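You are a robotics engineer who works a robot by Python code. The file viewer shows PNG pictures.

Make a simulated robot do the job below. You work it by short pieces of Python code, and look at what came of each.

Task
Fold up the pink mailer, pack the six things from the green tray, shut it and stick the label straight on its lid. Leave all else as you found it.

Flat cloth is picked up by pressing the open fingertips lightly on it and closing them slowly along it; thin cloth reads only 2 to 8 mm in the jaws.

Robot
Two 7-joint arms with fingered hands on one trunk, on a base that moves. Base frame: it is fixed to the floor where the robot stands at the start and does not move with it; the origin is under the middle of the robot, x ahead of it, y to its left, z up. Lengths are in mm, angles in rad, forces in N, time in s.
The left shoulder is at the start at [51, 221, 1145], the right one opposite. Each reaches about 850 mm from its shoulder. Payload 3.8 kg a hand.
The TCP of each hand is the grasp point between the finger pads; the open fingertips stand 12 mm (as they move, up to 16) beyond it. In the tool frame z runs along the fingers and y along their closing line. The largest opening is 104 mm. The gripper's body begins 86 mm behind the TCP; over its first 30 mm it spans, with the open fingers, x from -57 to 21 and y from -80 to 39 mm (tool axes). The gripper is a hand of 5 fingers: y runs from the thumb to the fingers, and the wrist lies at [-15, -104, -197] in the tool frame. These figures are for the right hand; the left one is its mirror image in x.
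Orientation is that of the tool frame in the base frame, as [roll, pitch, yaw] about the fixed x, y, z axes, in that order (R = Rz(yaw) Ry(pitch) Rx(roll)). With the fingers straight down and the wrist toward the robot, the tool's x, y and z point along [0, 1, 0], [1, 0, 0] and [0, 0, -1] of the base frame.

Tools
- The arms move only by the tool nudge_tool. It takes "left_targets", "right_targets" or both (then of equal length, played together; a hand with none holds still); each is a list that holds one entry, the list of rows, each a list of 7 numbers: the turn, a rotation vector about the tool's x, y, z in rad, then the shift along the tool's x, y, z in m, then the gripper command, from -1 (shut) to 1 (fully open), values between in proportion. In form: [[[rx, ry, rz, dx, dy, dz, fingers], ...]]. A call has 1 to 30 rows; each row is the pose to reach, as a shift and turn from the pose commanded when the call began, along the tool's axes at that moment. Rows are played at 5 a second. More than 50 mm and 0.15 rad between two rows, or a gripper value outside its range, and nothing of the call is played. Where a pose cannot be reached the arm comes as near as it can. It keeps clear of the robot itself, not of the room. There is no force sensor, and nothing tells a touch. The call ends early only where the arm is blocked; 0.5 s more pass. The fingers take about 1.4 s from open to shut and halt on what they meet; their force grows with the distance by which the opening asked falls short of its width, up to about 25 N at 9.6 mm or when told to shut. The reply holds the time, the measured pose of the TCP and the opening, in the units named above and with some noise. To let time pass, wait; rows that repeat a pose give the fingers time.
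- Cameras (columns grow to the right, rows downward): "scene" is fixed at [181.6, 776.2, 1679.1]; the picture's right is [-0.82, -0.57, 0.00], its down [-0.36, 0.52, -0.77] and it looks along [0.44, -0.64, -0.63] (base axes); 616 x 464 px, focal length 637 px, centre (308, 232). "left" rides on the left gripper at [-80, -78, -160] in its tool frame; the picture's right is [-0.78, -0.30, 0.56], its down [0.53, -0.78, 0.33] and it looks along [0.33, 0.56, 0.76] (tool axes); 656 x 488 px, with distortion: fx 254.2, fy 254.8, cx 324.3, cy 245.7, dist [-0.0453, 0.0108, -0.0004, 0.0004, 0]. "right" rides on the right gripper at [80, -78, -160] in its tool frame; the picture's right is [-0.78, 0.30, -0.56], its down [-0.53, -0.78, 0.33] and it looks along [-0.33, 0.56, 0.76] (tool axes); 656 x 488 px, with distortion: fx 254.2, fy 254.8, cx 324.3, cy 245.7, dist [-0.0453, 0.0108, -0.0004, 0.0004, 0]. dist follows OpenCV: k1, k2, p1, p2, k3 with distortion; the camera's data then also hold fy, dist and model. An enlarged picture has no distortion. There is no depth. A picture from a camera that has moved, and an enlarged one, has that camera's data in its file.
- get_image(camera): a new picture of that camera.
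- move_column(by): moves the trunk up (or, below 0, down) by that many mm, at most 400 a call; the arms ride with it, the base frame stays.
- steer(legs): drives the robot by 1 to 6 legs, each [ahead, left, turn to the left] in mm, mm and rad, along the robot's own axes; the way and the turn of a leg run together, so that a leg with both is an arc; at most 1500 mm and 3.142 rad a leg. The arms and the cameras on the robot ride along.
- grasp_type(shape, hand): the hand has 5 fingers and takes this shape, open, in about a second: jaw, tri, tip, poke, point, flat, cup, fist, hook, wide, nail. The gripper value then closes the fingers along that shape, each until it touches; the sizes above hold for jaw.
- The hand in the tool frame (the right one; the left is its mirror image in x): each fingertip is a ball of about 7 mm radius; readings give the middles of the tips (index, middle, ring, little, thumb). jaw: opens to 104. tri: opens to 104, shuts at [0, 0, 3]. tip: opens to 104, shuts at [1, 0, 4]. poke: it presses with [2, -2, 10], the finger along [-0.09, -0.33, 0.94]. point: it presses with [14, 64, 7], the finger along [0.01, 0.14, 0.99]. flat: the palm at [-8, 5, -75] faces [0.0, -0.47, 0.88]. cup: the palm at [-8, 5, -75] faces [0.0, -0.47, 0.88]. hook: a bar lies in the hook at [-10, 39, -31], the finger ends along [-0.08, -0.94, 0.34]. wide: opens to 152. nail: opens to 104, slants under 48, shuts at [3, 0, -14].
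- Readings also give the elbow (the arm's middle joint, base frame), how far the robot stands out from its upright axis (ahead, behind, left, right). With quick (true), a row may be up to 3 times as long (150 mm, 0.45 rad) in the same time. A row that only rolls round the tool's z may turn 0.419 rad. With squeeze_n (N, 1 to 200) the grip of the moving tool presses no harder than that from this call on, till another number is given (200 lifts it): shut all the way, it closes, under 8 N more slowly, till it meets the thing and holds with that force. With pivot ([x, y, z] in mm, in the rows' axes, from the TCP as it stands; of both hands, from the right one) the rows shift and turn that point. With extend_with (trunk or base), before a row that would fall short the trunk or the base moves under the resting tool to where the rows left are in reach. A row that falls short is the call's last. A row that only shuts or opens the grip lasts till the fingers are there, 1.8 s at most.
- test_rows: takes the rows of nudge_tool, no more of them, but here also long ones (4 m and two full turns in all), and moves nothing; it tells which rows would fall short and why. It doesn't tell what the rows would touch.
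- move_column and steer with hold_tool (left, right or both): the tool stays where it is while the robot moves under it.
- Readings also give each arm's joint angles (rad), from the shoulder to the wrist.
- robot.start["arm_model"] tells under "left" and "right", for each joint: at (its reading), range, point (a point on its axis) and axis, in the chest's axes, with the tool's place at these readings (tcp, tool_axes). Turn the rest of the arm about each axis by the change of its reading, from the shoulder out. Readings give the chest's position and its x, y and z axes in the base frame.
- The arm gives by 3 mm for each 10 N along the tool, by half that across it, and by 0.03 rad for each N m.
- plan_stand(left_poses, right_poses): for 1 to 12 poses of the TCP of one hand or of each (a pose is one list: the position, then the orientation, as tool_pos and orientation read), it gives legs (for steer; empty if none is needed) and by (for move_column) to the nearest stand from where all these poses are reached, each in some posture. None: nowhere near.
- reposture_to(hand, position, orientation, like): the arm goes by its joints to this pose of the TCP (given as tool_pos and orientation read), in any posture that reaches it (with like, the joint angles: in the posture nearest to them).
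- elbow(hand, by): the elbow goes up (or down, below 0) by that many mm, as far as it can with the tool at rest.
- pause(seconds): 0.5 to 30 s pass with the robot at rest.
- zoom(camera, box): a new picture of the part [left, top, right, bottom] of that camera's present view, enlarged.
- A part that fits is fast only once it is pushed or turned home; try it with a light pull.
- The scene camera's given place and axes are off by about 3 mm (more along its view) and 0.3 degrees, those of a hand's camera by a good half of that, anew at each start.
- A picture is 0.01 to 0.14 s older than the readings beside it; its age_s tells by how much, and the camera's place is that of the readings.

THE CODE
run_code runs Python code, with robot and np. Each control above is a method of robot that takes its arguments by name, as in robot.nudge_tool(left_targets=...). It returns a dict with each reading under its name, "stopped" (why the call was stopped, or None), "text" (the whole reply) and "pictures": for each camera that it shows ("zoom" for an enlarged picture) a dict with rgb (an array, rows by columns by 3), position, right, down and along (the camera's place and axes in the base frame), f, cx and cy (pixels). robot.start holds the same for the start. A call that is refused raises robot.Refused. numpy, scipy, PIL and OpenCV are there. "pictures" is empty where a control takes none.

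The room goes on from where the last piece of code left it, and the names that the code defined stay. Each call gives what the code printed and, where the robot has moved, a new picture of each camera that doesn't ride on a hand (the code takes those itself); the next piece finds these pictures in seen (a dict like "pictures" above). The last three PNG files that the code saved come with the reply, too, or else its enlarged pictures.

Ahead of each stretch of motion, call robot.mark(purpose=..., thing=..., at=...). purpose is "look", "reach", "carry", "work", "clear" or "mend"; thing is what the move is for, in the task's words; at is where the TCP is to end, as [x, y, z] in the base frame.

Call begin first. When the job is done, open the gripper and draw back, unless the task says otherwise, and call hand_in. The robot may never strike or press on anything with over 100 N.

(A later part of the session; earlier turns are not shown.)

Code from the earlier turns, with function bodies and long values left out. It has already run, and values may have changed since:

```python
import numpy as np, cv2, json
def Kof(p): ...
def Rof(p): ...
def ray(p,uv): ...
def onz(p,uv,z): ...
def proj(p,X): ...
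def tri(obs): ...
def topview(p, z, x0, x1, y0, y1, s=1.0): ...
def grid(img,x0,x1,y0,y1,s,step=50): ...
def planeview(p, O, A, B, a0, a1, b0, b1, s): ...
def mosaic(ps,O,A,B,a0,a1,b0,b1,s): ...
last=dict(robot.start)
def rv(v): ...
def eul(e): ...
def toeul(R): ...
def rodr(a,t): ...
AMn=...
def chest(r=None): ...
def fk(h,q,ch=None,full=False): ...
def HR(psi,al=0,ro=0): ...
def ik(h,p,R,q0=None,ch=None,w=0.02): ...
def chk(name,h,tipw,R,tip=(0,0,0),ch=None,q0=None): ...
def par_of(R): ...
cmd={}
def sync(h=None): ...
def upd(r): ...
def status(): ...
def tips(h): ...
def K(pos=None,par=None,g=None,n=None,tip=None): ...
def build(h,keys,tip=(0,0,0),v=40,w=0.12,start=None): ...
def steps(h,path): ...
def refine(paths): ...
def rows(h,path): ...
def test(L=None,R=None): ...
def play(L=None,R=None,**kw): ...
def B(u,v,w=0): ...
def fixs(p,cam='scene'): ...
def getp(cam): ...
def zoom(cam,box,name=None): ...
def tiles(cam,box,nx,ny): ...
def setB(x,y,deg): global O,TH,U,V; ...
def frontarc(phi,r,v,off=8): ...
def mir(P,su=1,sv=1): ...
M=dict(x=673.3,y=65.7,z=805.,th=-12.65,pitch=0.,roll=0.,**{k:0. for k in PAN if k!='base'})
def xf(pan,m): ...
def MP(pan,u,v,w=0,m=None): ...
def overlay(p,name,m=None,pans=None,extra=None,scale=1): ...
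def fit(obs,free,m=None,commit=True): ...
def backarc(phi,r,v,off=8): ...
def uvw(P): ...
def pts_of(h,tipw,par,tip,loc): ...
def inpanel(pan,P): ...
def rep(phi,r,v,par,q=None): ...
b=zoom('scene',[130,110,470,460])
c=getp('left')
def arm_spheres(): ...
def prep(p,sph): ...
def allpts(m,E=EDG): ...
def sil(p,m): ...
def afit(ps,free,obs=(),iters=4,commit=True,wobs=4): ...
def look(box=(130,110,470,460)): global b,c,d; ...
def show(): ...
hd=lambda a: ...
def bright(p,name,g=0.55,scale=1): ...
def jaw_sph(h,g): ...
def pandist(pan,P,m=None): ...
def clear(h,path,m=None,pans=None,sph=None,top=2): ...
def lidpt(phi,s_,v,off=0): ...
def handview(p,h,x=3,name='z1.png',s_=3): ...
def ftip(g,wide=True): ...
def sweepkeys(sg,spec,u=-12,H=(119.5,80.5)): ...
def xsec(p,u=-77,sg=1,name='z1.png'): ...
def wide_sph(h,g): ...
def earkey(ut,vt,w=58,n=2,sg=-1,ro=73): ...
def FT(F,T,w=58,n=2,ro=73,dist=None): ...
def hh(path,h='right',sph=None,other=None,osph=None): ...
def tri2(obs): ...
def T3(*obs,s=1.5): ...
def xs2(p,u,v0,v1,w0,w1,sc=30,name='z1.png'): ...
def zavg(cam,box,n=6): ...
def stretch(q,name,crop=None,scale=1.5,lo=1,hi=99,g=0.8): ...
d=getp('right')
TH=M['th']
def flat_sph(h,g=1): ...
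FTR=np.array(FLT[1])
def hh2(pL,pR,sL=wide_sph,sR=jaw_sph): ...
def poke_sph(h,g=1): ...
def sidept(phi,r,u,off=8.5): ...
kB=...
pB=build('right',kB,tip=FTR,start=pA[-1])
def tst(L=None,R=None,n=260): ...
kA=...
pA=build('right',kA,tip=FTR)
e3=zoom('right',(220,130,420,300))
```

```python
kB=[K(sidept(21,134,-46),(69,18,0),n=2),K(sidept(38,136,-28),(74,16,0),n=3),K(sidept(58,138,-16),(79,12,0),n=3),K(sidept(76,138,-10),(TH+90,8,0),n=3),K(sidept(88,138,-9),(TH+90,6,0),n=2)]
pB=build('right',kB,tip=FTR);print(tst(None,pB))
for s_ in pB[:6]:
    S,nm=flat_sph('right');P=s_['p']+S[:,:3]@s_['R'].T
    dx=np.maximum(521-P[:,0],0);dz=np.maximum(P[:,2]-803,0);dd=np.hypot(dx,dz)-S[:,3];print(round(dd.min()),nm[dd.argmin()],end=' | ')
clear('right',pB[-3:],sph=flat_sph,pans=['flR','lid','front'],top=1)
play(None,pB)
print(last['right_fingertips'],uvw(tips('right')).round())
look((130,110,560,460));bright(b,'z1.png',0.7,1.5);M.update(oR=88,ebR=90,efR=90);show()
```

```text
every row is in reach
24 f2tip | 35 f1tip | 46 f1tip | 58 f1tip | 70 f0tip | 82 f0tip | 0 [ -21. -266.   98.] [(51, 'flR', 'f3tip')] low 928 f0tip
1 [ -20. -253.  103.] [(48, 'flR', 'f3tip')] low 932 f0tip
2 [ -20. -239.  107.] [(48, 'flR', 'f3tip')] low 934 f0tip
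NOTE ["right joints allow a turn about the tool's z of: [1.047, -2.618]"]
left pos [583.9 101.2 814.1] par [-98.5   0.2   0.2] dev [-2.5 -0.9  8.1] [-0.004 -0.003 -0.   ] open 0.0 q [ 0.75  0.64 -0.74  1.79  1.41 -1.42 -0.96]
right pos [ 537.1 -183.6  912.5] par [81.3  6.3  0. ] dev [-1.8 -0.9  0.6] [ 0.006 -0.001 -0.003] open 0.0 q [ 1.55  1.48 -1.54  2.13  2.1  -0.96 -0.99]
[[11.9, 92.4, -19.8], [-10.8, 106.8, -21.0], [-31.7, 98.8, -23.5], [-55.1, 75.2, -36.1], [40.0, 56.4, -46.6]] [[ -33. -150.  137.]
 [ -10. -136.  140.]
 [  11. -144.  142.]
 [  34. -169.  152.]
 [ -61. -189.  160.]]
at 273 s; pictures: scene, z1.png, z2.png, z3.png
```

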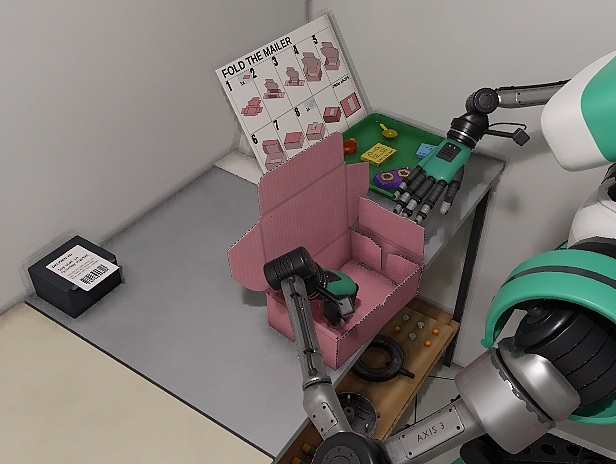

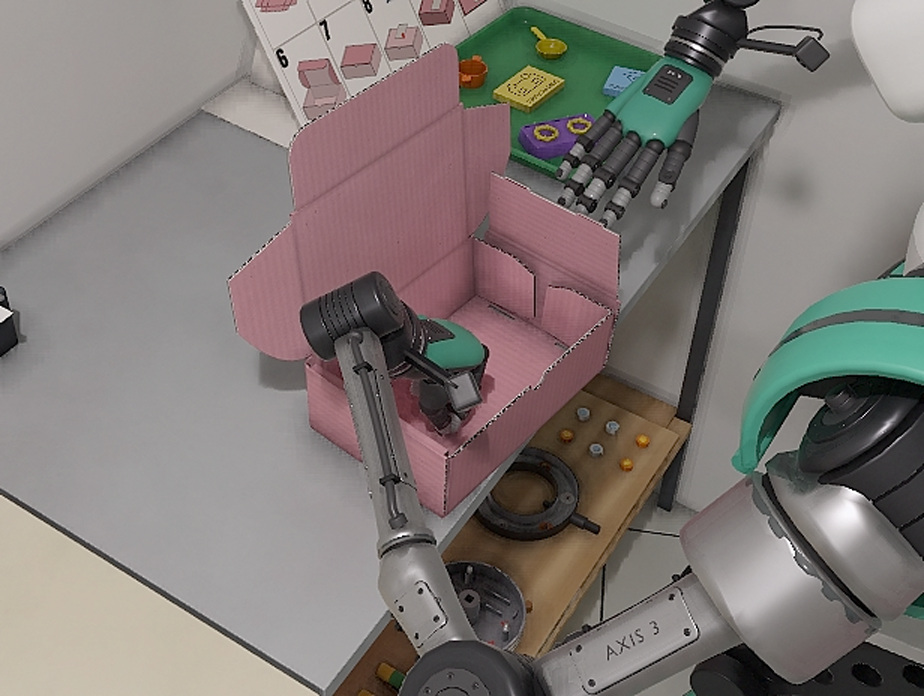

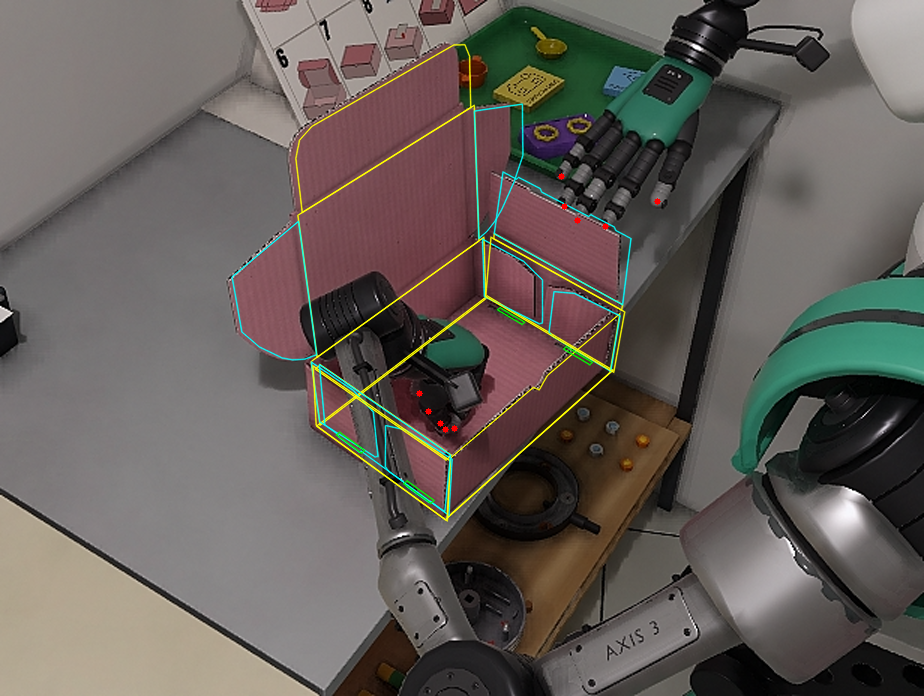

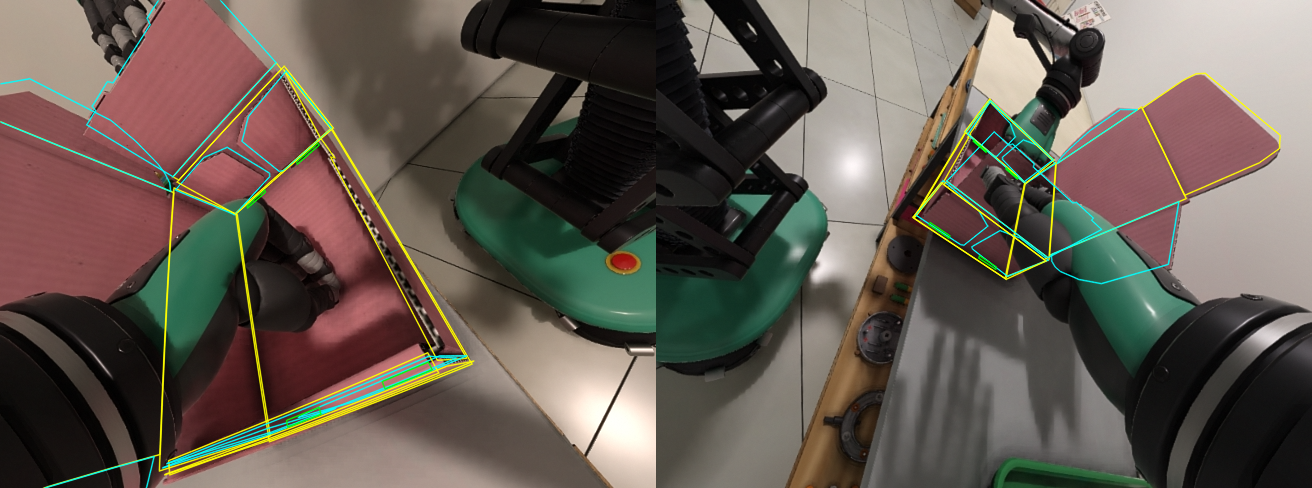

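```python
afit([b,c,d],['x','y','th','back','oR','sR']);TH=M['th'];show()
e2=zoom('left',(140,50,340,230));bright(e2,'z1.png',0.7,1.5)
```

```text
{'x': 598.1, 'y': 51.6, 'th': -7.0, 'back': 84.3, 'oR': 83.8, 'sR': 12.1} pts [170, 148, 184] median 1.69
at 273 s; pictures: z2.png, z3.png, z1.png
```

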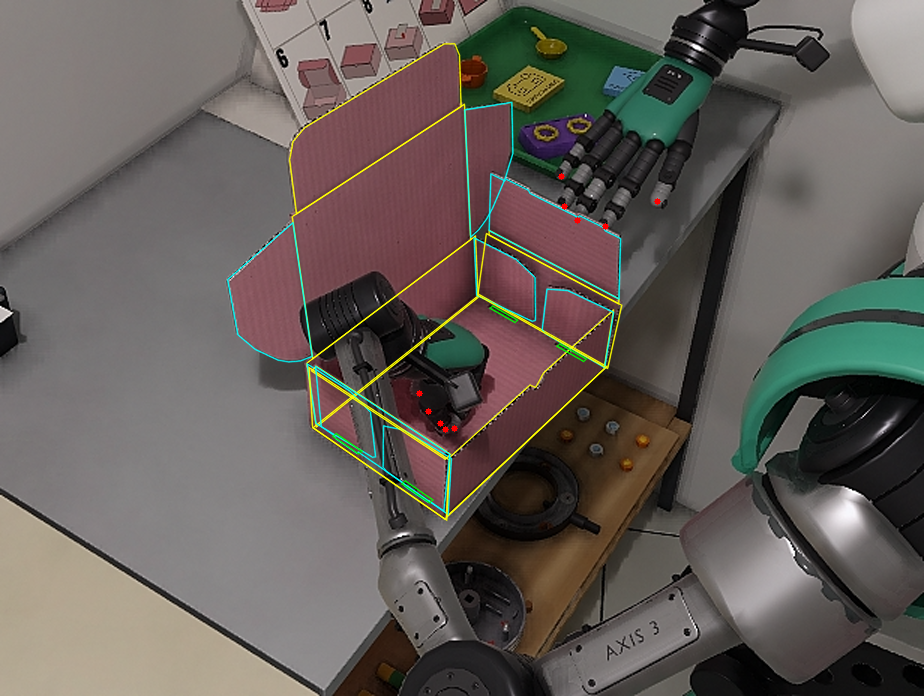

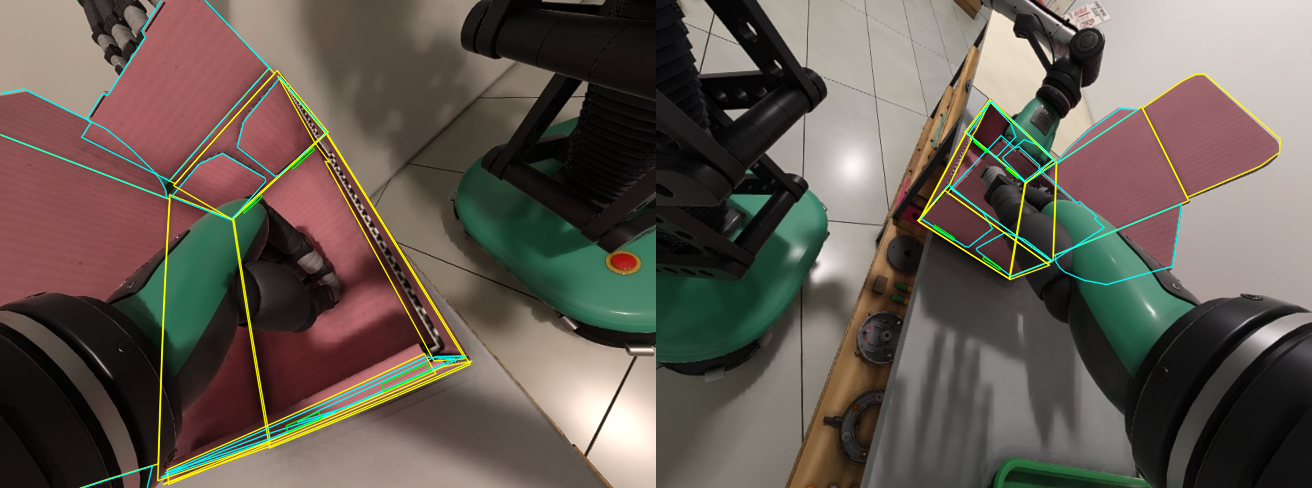

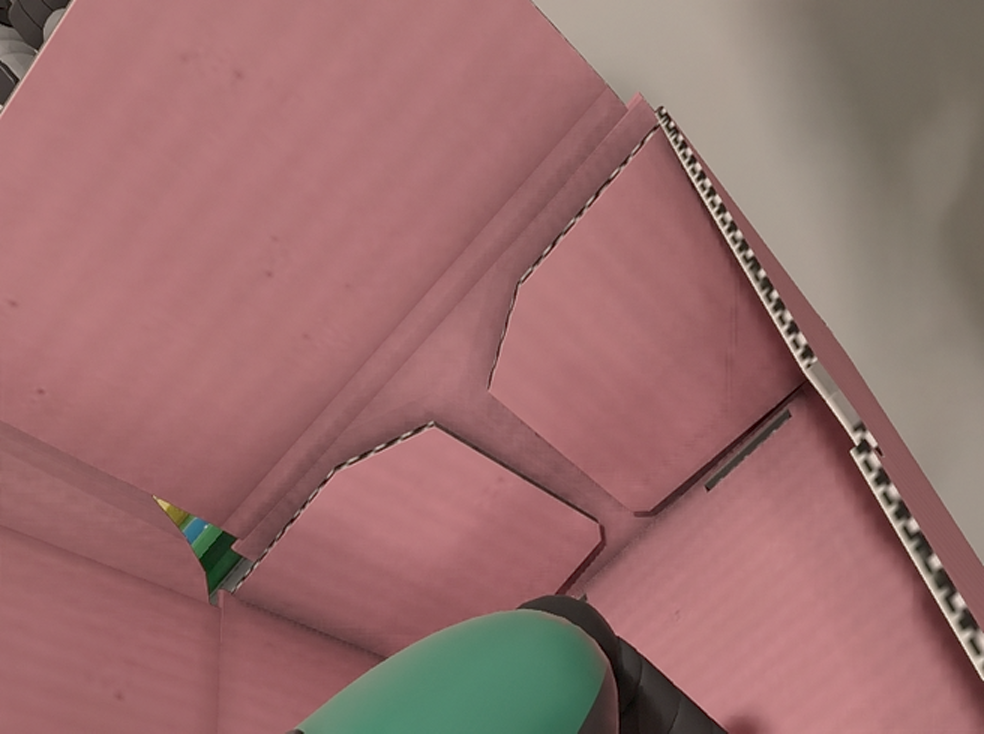

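```python
print(uvw(tips('right')[1]).round(1), uvw(cmd['right']['p']+cmd['right']['R']@FTR).round(1))
def rollpt(de,r,u=-12,H=(118.5,79),sg=-1,off=9):
    a=np.radians(de);return B(u,sg*(H[0]-r*np.cos(a)-off*np.sin(a)),H[1]-r*np.sin(a)+off*np.cos(a))
u0=-14
kC=[K(rollpt(-75,58,u0),(TH+90,2,0),n=2),K(rollpt(-55,57,u0),(TH+90,-4,0),n=2),K(rollpt(-35,56,u0),(TH+90,-10,0),n=2),K(rollpt(-15,55,u0),(TH+90,-16,0),n=2),K(rollpt(3,54,u0),(TH+90,-20,0),n=2),K(rollpt(20,53,u0),(TH+90,-23,0),n=2)]
pC=build('right',kC,tip=FTR);print(tst(None,pC))
hh(pC,sph=flat_sph)
clear('right',pC[-4:],sph=flat_sph,pans=['flR','lid','front','oR'],top=2)
play(None,pC)
print(last['right_fingertips'],uvw(tips('right')).round())
look((130,110,560,460));M.update(oR=90,sR=60,iR=50);afit([b,c,d],['x','y','th','iR']);show()
e2=zoom('left',(140,50,340,230));bright(e2,'z1.png',0.7,1.5)
```

```text
[ -17.9 -137.5  140.2] [ -16.6 -137.1  136.6]
every row is in reach
0 140 f1tip f1kn | 1 129 f1tip f1kn | 2 119 f1tip f1kn | 3 109 f1tip f1kn | 4 99 f1tip f1kn | 5 90 f1tip f1kn | 6 82 f1tip f1kn | 7 76 f1tip f1kn | 8 72 f1tip f1kn | 9 70 f1tip f1kn | 10 70 f1tip f1prox | 11 70 f1tip f1prox | 
0 [ -25. -171.  109.] [(41, 'front', 'f0tip'), (49, 'oR', 'f3tip')] low 891 f1tip
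1 [ -25. -170.  104.] [(38, 'front', 'f0tip'), (45, 'oR', 'f3tip')] low 883 f1tip
2 [ -25. -169.   99.] [(36, 'front', 'f0tip'), (42, 'oR', 'f3tip')] low 875 f1tip
3 [ -25. -170.   93.] [(31, 'front', 'thtip'), (38, 'oR', 'f3tip')] low 867 f1tip
NOTE ["right joints allow a turn about the tool's z of: [2.967, -2.793]"]
left pos [583.8 101.3 814.1] par [-98.5   0.3   0.4] dev [-2.6 -0.8  8.1] [-0.007 -0.006  0.001] open 0.0 q [ 0.75  0.64 -0.74  1.79  1.41 -1.42 -0.96]
right pos [ 549.4 -113.6  900.5] par [ 82.7 -22.6  -0.5] dev [-3.2  0.6  2.2] [ 0.006 -0.009 -0.005] open 0.0 q [ 1.77  0.96 -1.69  2.08  1.64 -1.25 -0.34]
[[10.7, 94.4, -22.5], [-11.5, 110.9, -26.4], [-31.7, 98.8, -23.5], [-55.1, 75.2, -36.1], [40.0, 56.4, -46.6]] [[ -38.  -74.   80.]
 [ -16.  -57.   77.]
 [   4.  -70.   79.]
 [  27.  -87.  100.]
 [ -68. -100.  117.]]
{'x': 597.8, 'y': 51.9, 'th': -7.1, 'iR': 43.3} pts [163, 157, 107] median 1.42
at 276 s; pictures: scene, z2.png, z3.png, z1.png
```

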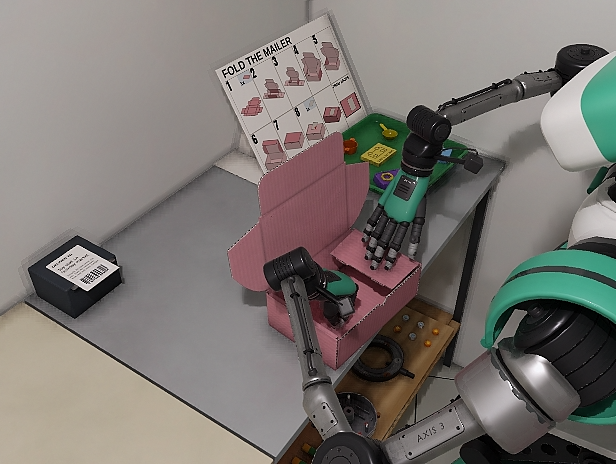

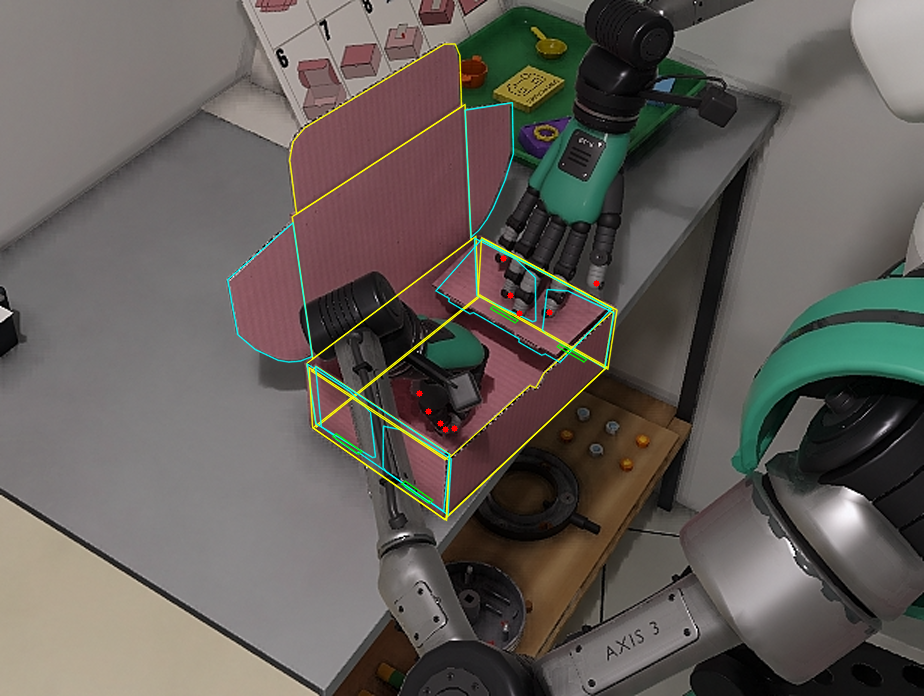

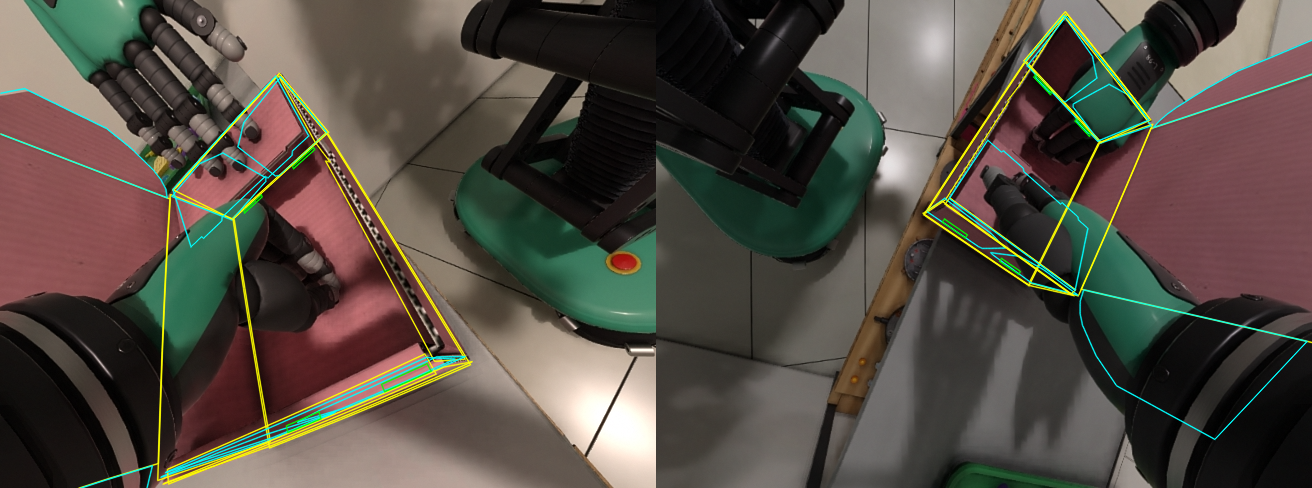

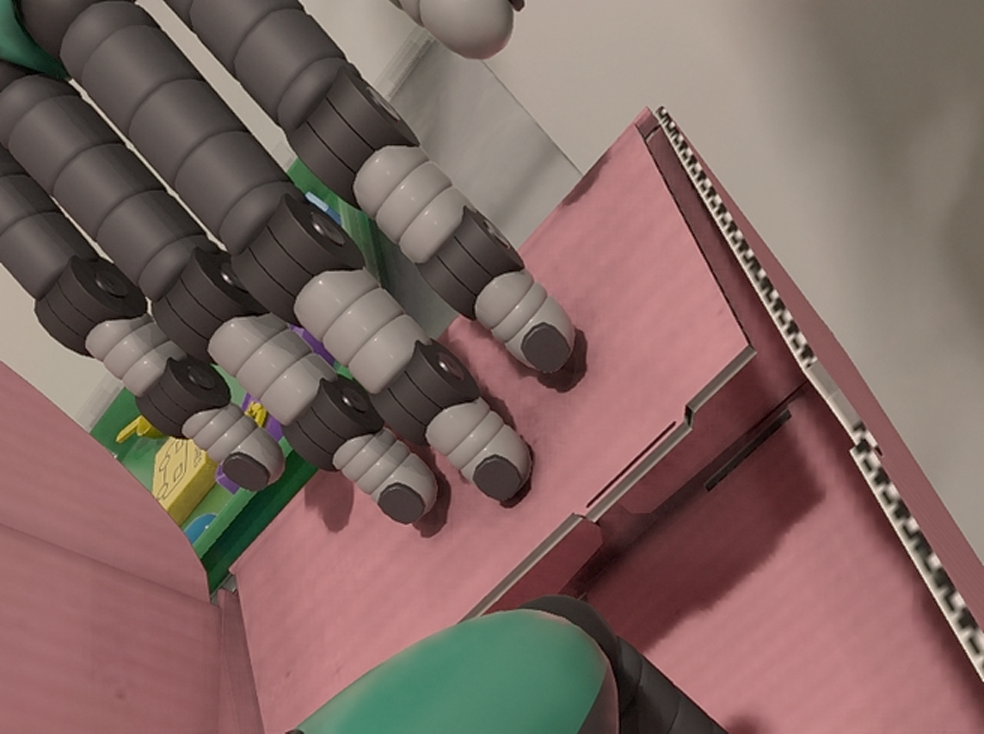

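```python
TH=M['th']
uv=proj(d,[B(-76,-118,78)])[0];print(uv,uvw(d['position']).round())
f3=zoom('right',(uv[0]-40,uv[1]-30,uv[0]+40,uv[1]+30));xs2(f3,-76,-132,-104,64,90,sc=26);bright(f3,'z2.png',0.5,1.5)
e1=zoom('scene',(385,240,445,300));bright(e1,'z3.png',0.6,1.5)
```

```text
[293.581 198.942] [-106. -182.  272.]
at 276 s; pictures: z1.png, z2.png, z3.png
```

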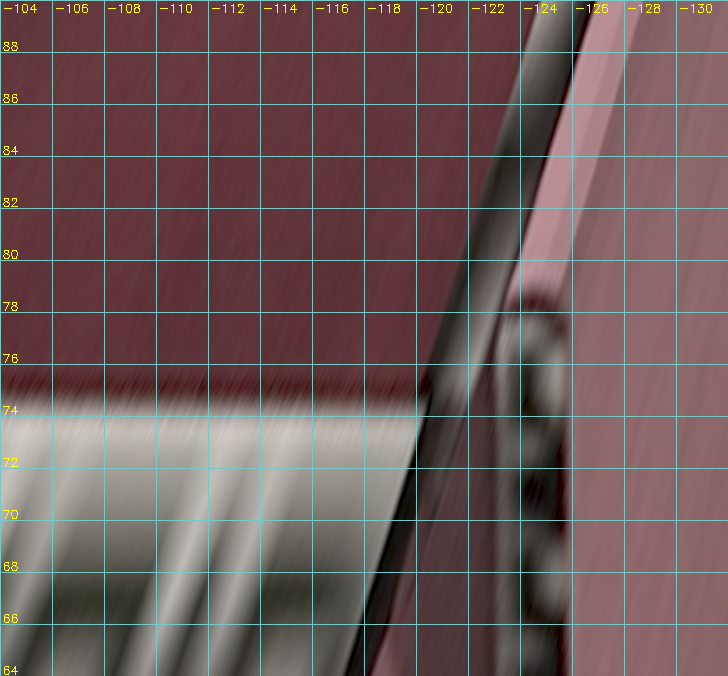

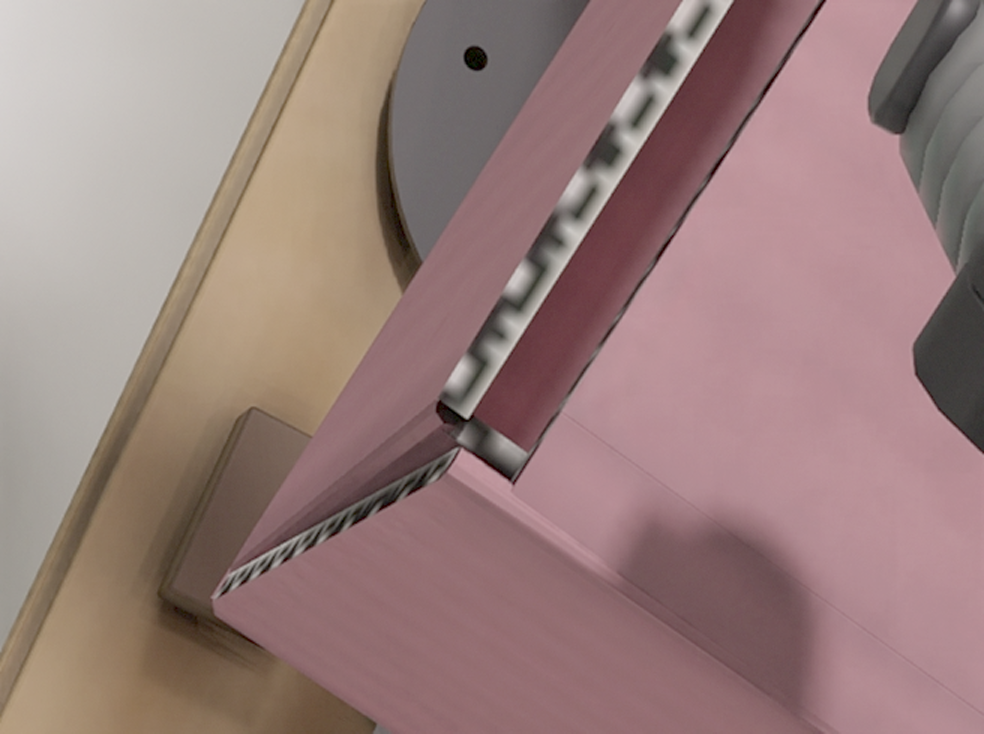

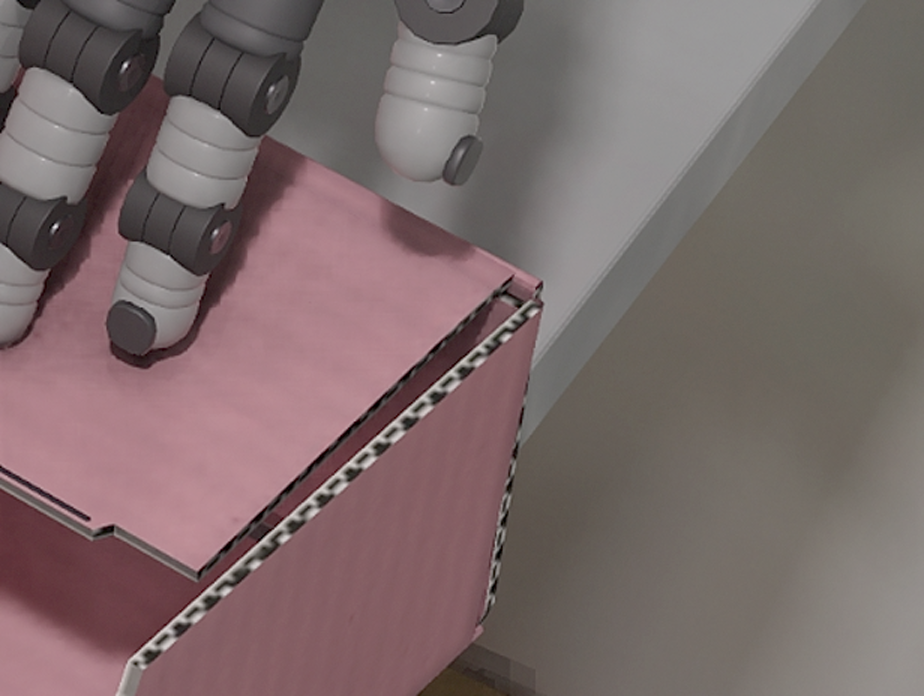

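```python
upd(robot.grasp_type(shape='wide',hand='right'));cmd['right']['g']=1
status();print(last['right_fingertips'],uvw(tips('right')).round())
e2=zoom('left',(140,50,340,230));bright(e2,'z1.png',0.7,1.5)
ks=sweepkeys(-1,[(35,51,-13,.45,3),(52,54,-4,-.1,3),(68,56,0,-.55,3),(80,57,0,-.78,3)],u=-14,H=(118.5,79))
pD=build('right',ks);print(tst(None,pD));hh(pD)
clear('right',pD,sph=wide_sph,pans=['oR','sR','front','flR'],top=2)
```

```text
left pos [583.8 101.3 814.1] par [-98.5   0.3   0.4] dev [-2.6 -0.8  8.1] [-0.007 -0.006  0.001] open 0.0 q [ 0.75  0.64 -0.74  1.79  1.41 -1.42 -0.96]
right pos [ 549.6 -113.1  900.8] par [ 82.8 -22.4  -0.2] dev [-3.   1.1  2.5] [ 0.01  -0.005 -0.003] open 127.5 q [ 1.76  0.96 -1.69  2.08  1.64 -1.25 -0.34]
[[5.9, 83.3, -14.2], [-11.1, 90.0, -15.9], [-27.7, 84.4, -16.7], [-46.7, 78.0, -37.9], [12.1, -74.4, -8.1]] [[ -33.  -87.   77.]
 [ -16.  -80.   76.]
 [   1.  -85.   79.]
 [  19.  -83.  101.]
 [ -40. -235.  132.]]
35 tip 71 58 tcp [ -14. -132.   73.] thumb [ -14. -194.   86.]
52 tip 78 42 tcp [ -14. -119.   53.] thumb [ -14. -161.   48.]
68 tip 89 31 tcp [ -14. -113.   38.] thumb [ -14. -137.   31.]
80 tip 99 25 tcp [ -14. -115.   31.] thumb [ -14. -130.   25.]
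every row is in reach
0 73 f2dist f2kn | 1 69 f2dist f2kn | 2 65 f2mid f3kn | 3 63 f3mid f3kn | 4 65 f3mid f3kn | 5 67 f3mid f3kn | 6 69 f3mid f3kn | 7 71 f3mid f3prox | 8 73 f3mid f3prox | 9 75 f3mid f3mid | 10 77 f3mid f3mid | 11 79 f3mid f3mid | 
0 [ -19. -154.   86.] [(31, 'sR', 'f0tip'), (35, 'oR', 'f0tip')] low 867 f1tip
1 [ -16. -141.   80.] [(38, 'sR', 'f0tip'), (41, 'oR', 'f0tip')] low 861 f1tip
2 [ -14. -132.   73.] [(40, 'sR', 'f3tip'), (43, 'oR', 'f0tip')] low 855 f1tip
3 [ -14. -126.   66.] [(39, 'sR', 'f3tip'), (42, 'oR', 'f1tip')] low 850 f1tip
4 [ -14. -122.   59.] [(36, 'oR', 'thdist'), (36, 'sR', 'thdist')] low 847 f1tip
5 [ -14. -119.   53.] [(28, 'oR', 'thdist'), (28, 'sR', 'thdist')] low 844 f1tip
6 [ -14. -116.   47.] [(20, 'oR', 'thtip'), (22, 'sR', 'thmid')] low 840 f1tip
7 [ -14. -114.   42.] [(11, 'oR', 'thtip'), (16, 'sR', 'thmid')] low 836 f1tip
8 [ -14. -113.   38.] [(6, 'oR', 'thtip'), (13, 'sR', 'thmid')] low 832 f1tip
9 [ -14. -113.   35.] [(2, 'oR', 'thtip'), (11, 'sR', 'thmid')] low 829 f1tip
10 [ -14. -114.   33.] [(-1, 'oR', 'thtip'), (10, 'sR', 'thmid')] low 826 f1tip
11 [ -14. -115.   31.] [(-1, 'oR', 'thtip'), (11, 'sR', 'thmid')] low 824 f1tip
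at 277 s; pictures: scene, z1.png
```

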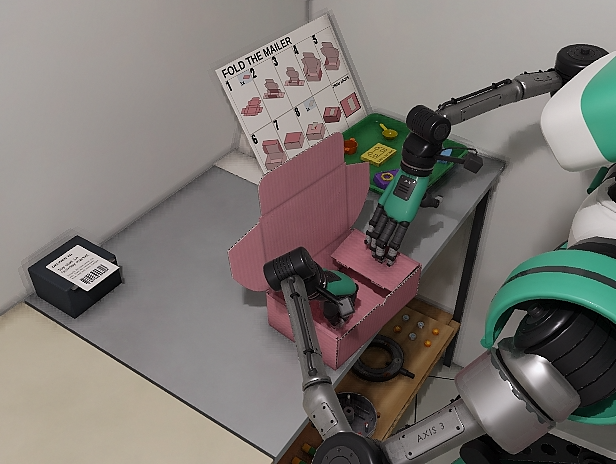

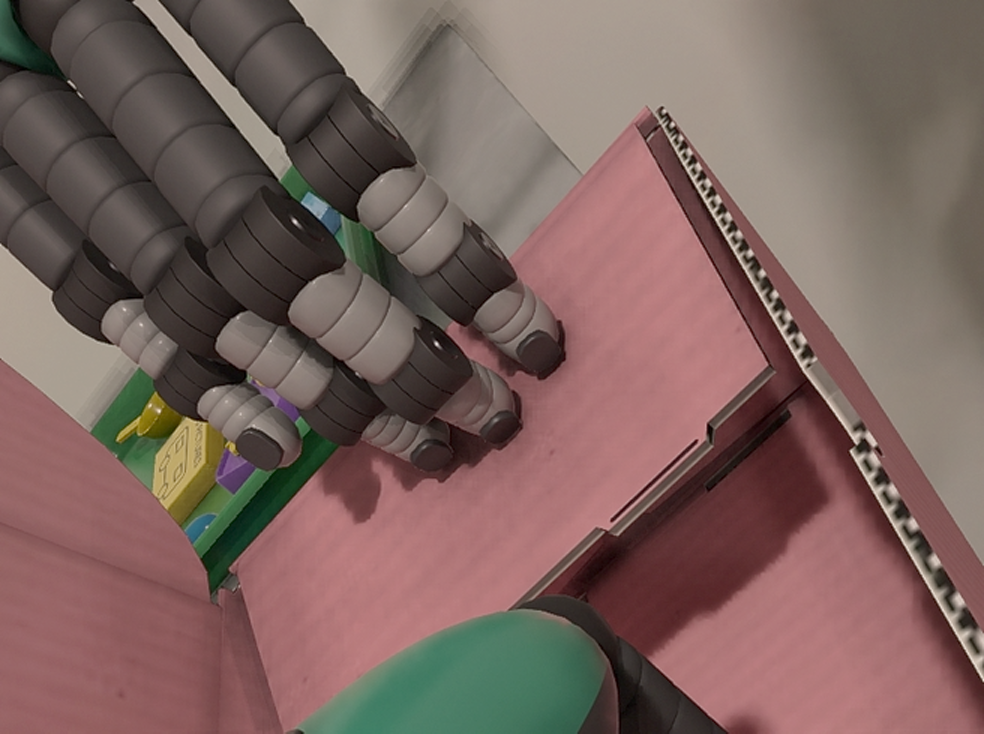

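```python
robot.mark(purpose='work',thing='right inner wall of the pink mailer',at=list(map(float,pD[-1]['p'])))
play(None,pD)
print(last['right_fingertips'],uvw(tips('right')).round())
look((130,110,560,460));show()
e2=zoom('left',(140,50,340,230));bright(e2,'z1.png',0.7,1.5)
```

```text
NOTE ["right joints allow a turn about the tool's z of: [2.967, -2.793]"]
left pos [583.8 101.4 814.2] par [-98.6   0.3   0.3] dev [-2.6 -0.7  8.2] [-0.006 -0.005 -0.001] open 0.0 q [ 0.75  0.64 -0.74  1.78  1.41 -1.42 -0.96]
right pos [566.9 -59.4 838. ] par [82.9  0.   0.1] dev [-2.8  0.8  2.2] [0.001 0.001 0.   ] open 51.2 q [ 1.5   1.   -1.66  2.    1.7  -0.8  -0.58]
[[6.5, 42.6, 4.0], [-11.4, 43.5, 4.5], [-28.0, 40.2, -0.4], [-42.4, 39.9, -12.1], [0.1, -17.6, 1.8]] [[ -23.  -72.   29.]
 [  -5.  -71.   29.]
 [  11.  -74.   33.]
 [  26.  -74.   45.]
 [ -17. -132.   31.]]
at 280 s; pictures: scene, z2.png, z3.png, z1.png
```

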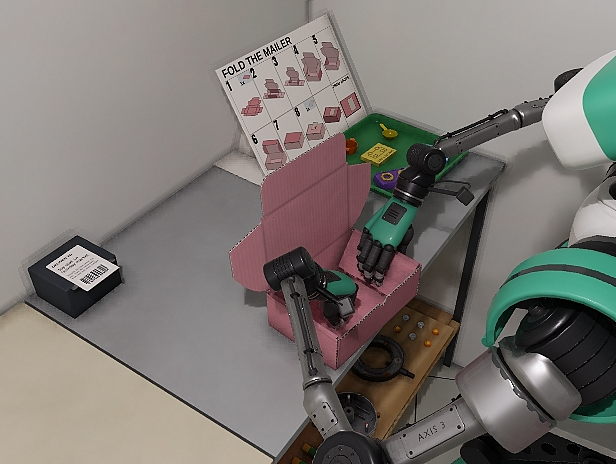

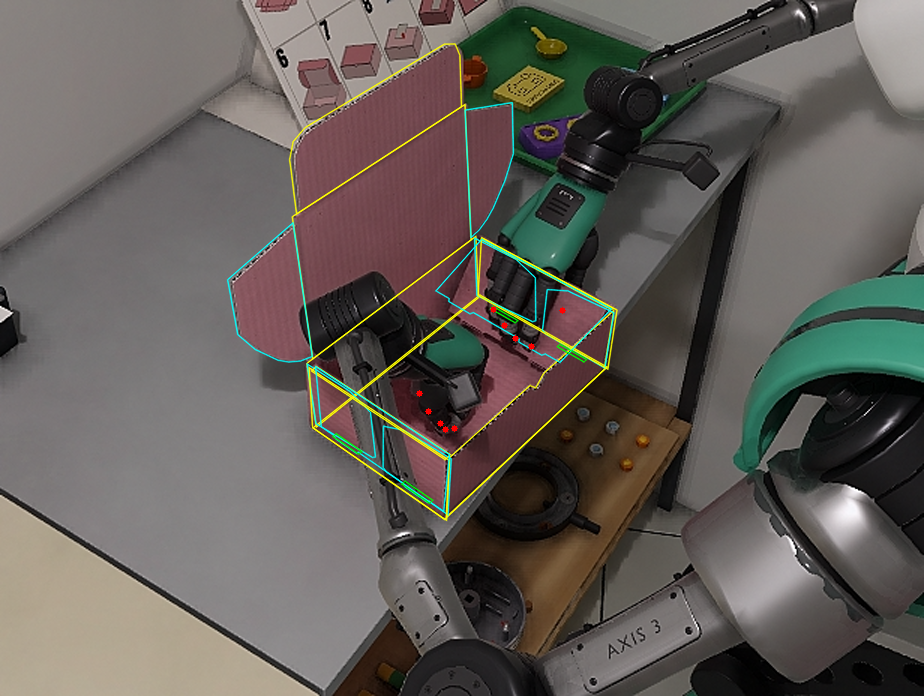

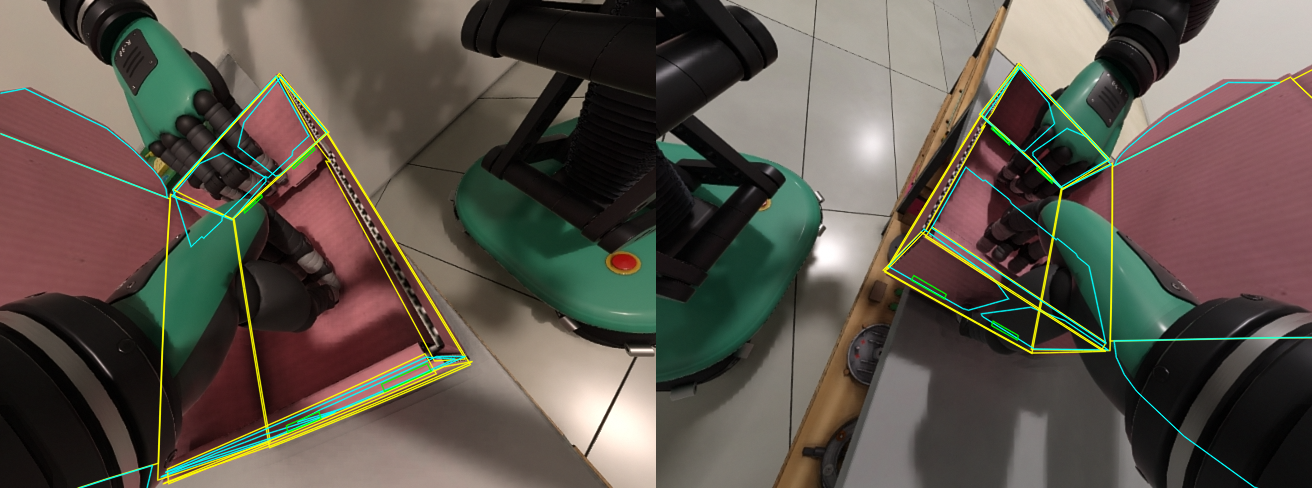

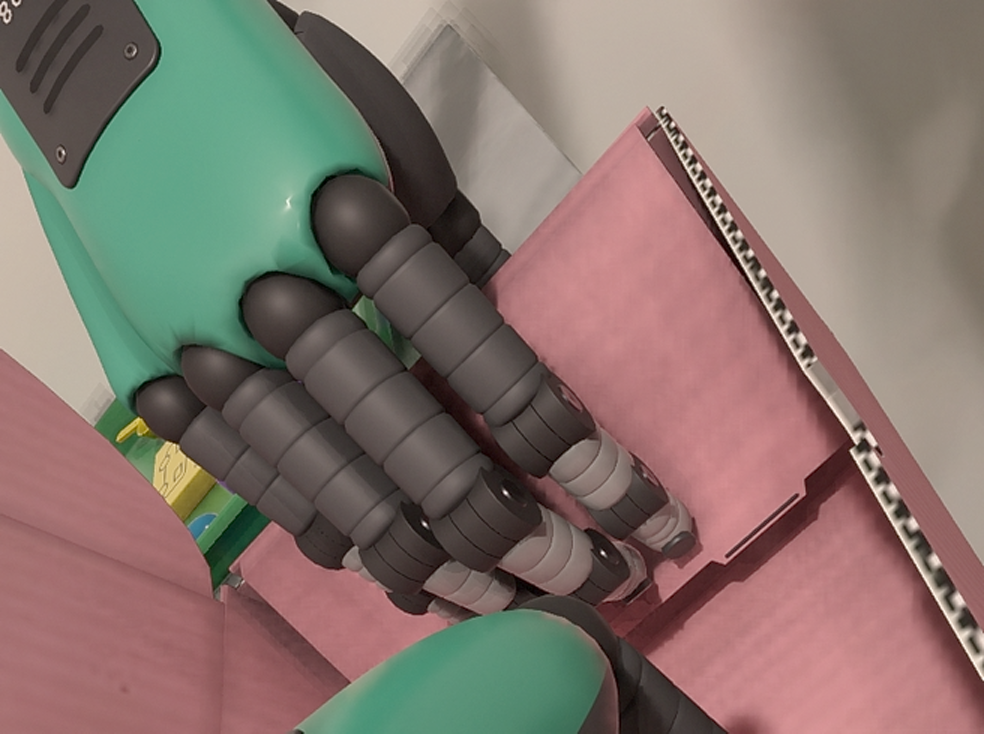

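```python
uv=proj(d,[B(-76,-118,72)])[0];print(uv,uvw(d['position']).round())
f3=zoom('right',(uv[0]-40,uv[1]-30,uv[0]+40,uv[1]+30));bright(f3,'z2.png',0.5,1.5)
e1=zoom('scene',(398,252,434,279));bright(e1,'z3.png',0.6,1.5);xs2(e1,-76,-132,-104,64,90,sc=26)
```

```text
[271.702 233.029] [ -96. -193.  194.]
at 280 s; pictures: z2.png, z3.png, z1.png
```

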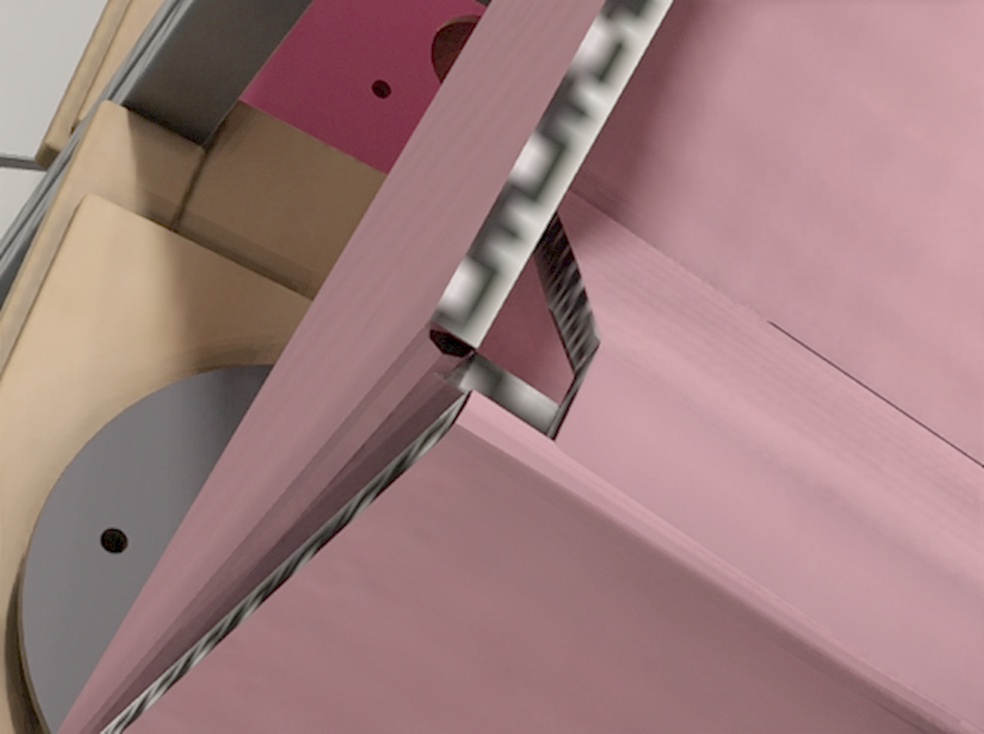

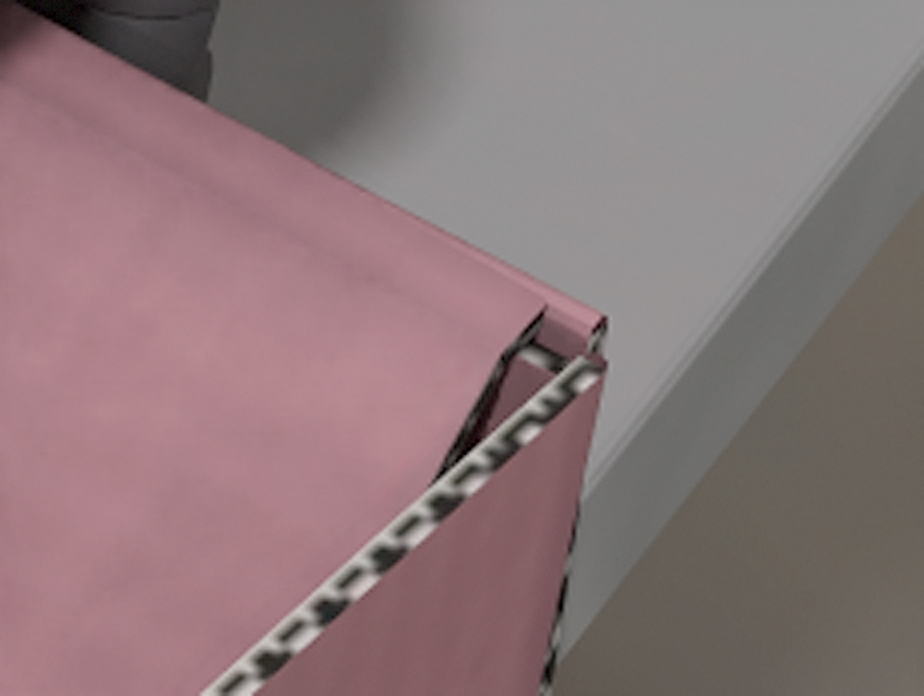

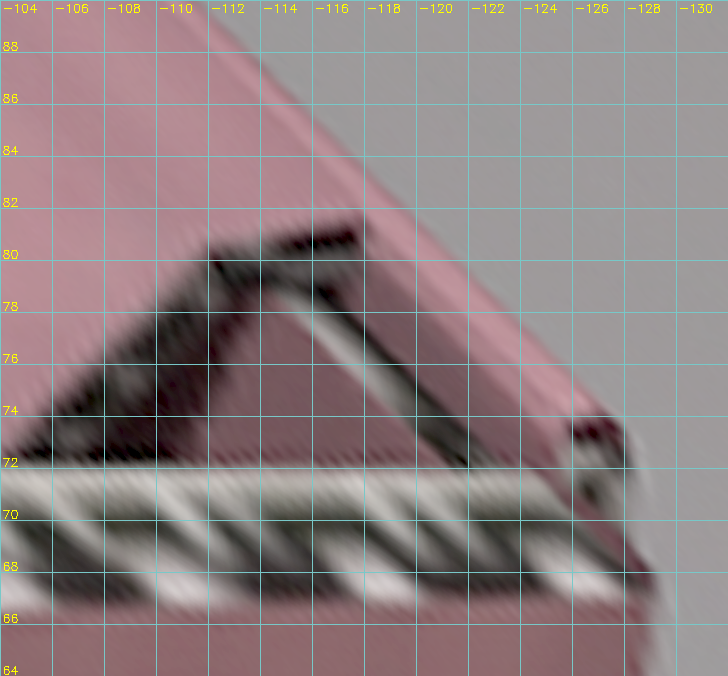

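```python
pE=build('right',[K(B(-14,-117,31),(TH+90,8,0),g=-1,n=3),K(B(-14,-119.5,30),n=3),K(n=2)])
print(tst(None,pE))
play(None,pE,squeeze_n=200)
print(last['right_fingertips'],uvw(tips('right')).round())
e2=zoom('left',(140,50,340,230));bright(e2,'z1.png',0.7,1.5)
d=getp('right');uv=proj(d,[B(-76,-118,72)])[0]
f3=zoom('right',(uv[0]-40,uv[1]-30,uv[0]+40,uv[1]+30));bright(f3,'z2.png',0.5,1.2)
```

```text
every row is in reach
NOTE ["right joints allow a turn about the tool's z of: [0.349, -2.793]"]
left pos [583.8 101.4 814.2] par [-98.6   0.3   0.3] dev [-2.6 -0.7  8.2] [-0.006 -0.005 -0.001] open 0.0 q [ 0.75  0.64 -0.74  1.78  1.41 -1.42 -0.96]
right pos [566.8 -64.6 837.5] par [82.6  7.9 -0.1] dev [-2.3  0.3  2.5] [-0.001 -0.002 -0.004] open 49.1 q [ 1.41  1.08 -1.61  2.    1.84 -0.7  -0.78]
[[6.1, 39.4, 3.8], [-10.4, 40.8, 4.0], [-26.6, 38.0, 0.4], [-42.4, 39.9, -12.1], [1.1, -15.3, 1.4]] [[ -22.  -80.   34.]
 [  -6.  -79.   34.]
 [  10.  -82.   37.]
 [  26.  -82.   50.]
 [ -17. -134.   29.]]
at 283 s; pictures: scene, z1.png, z2.png
```

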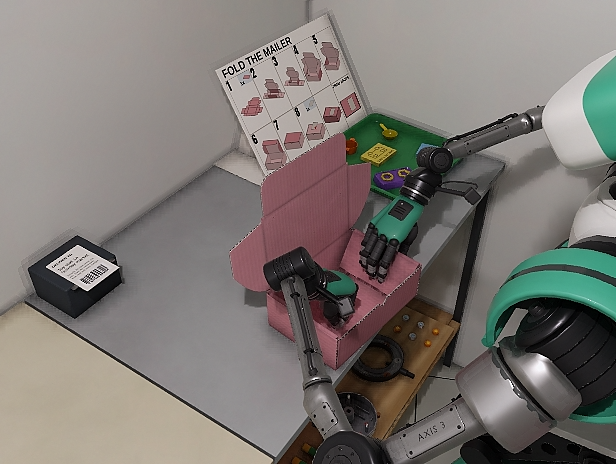

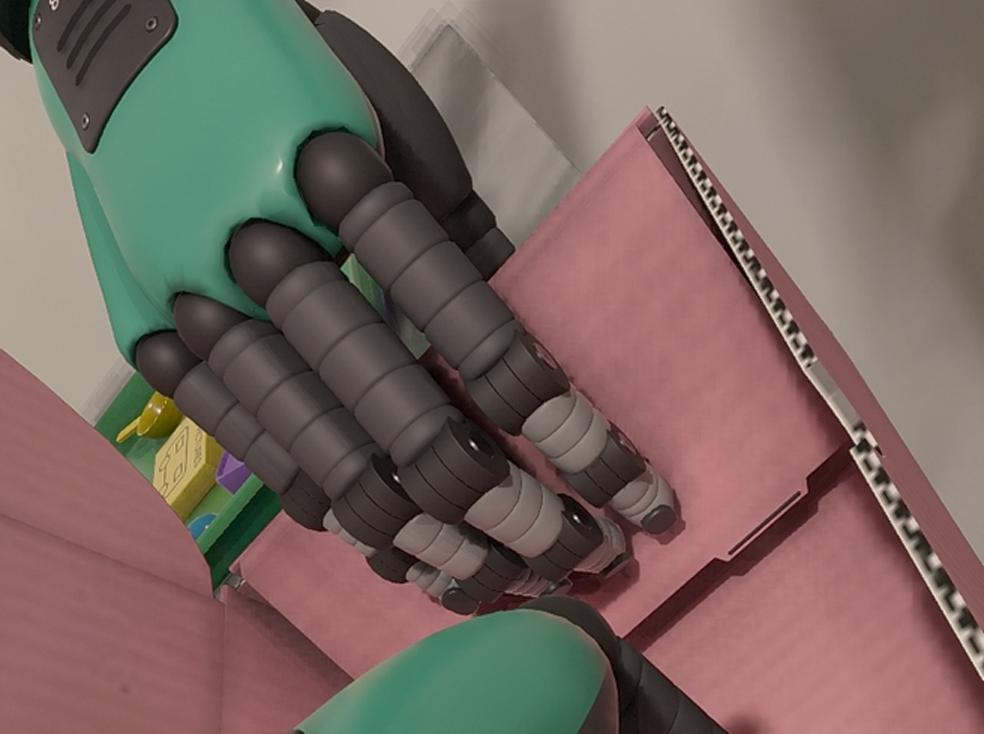

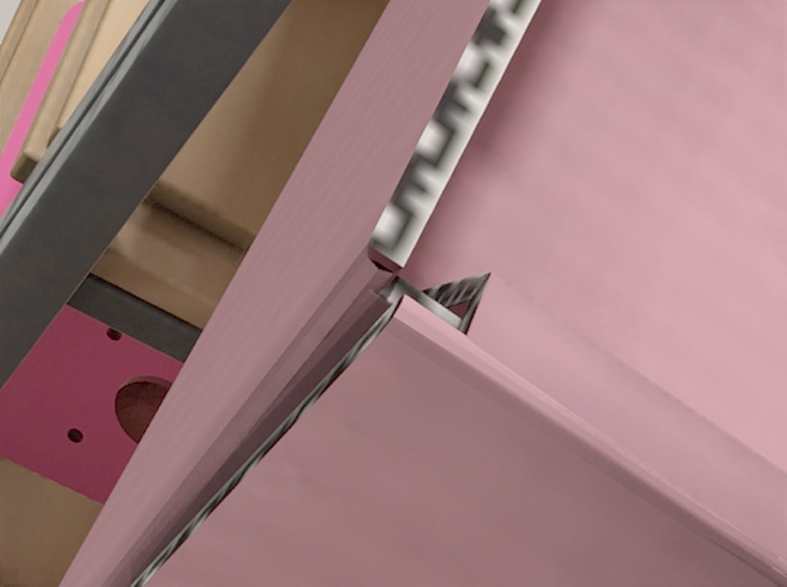

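```python
pE=build('right',[K(B(-14,-118,19),(TH+90,0,0),g=-1,n=5),K(n=1)])
print(tst(None,pE))
play(None,pE,squeeze_n=20)
print(last['right_fingertips'],uvw(tips('right')).round())
e2=zoom('left',(140,50,340,230));bright(e2,'z1.png',0.7,1.5)
d=getp('right');uv=proj(d,[B(-76,-118,72)])[0]
f3=zoom('right',(uv[0]-40,uv[1]-30,uv[0]+40,uv[1]+30));bright(f3,'z2.png',0.5,1.2)
```

```text
every row is in reach
NOTE ["right joints allow a turn about the tool's z of: [2.967, -2.793]"]
left pos [583.8 101.4 814.2] par [-98.6   0.2   0.3] dev [-2.6 -0.7  8.2] [-0.004 -0.005 -0.001] open 0.0 q [ 0.75  0.64 -0.74  1.78  1.41 -1.42 -0.96]
right pos [568.3 -63.4 825.4] par [82.6  0.1 -0.1] dev [-1.   0.   1.4] [ 0.002 -0.001 -0.004] open 47.6 q [ 1.51  1.   -1.7   1.99  1.7  -0.77 -0.6 ]
[[6.8, 37.0, 4.7], [-11.2, 40.1, 4.8], [-27.5, 35.8, -0.6], [-42.4, 39.9, -12.1], [1.1, -15.3, 1.4]] [[ -22.  -81.   16.]
 [  -4.  -78.   16.]
 [  13.  -82.   21.]
 [  28.  -78.   33.]
 [ -16. -133.   19.]]
at 287 s; pictures: scene, z1.png, z2.png
```

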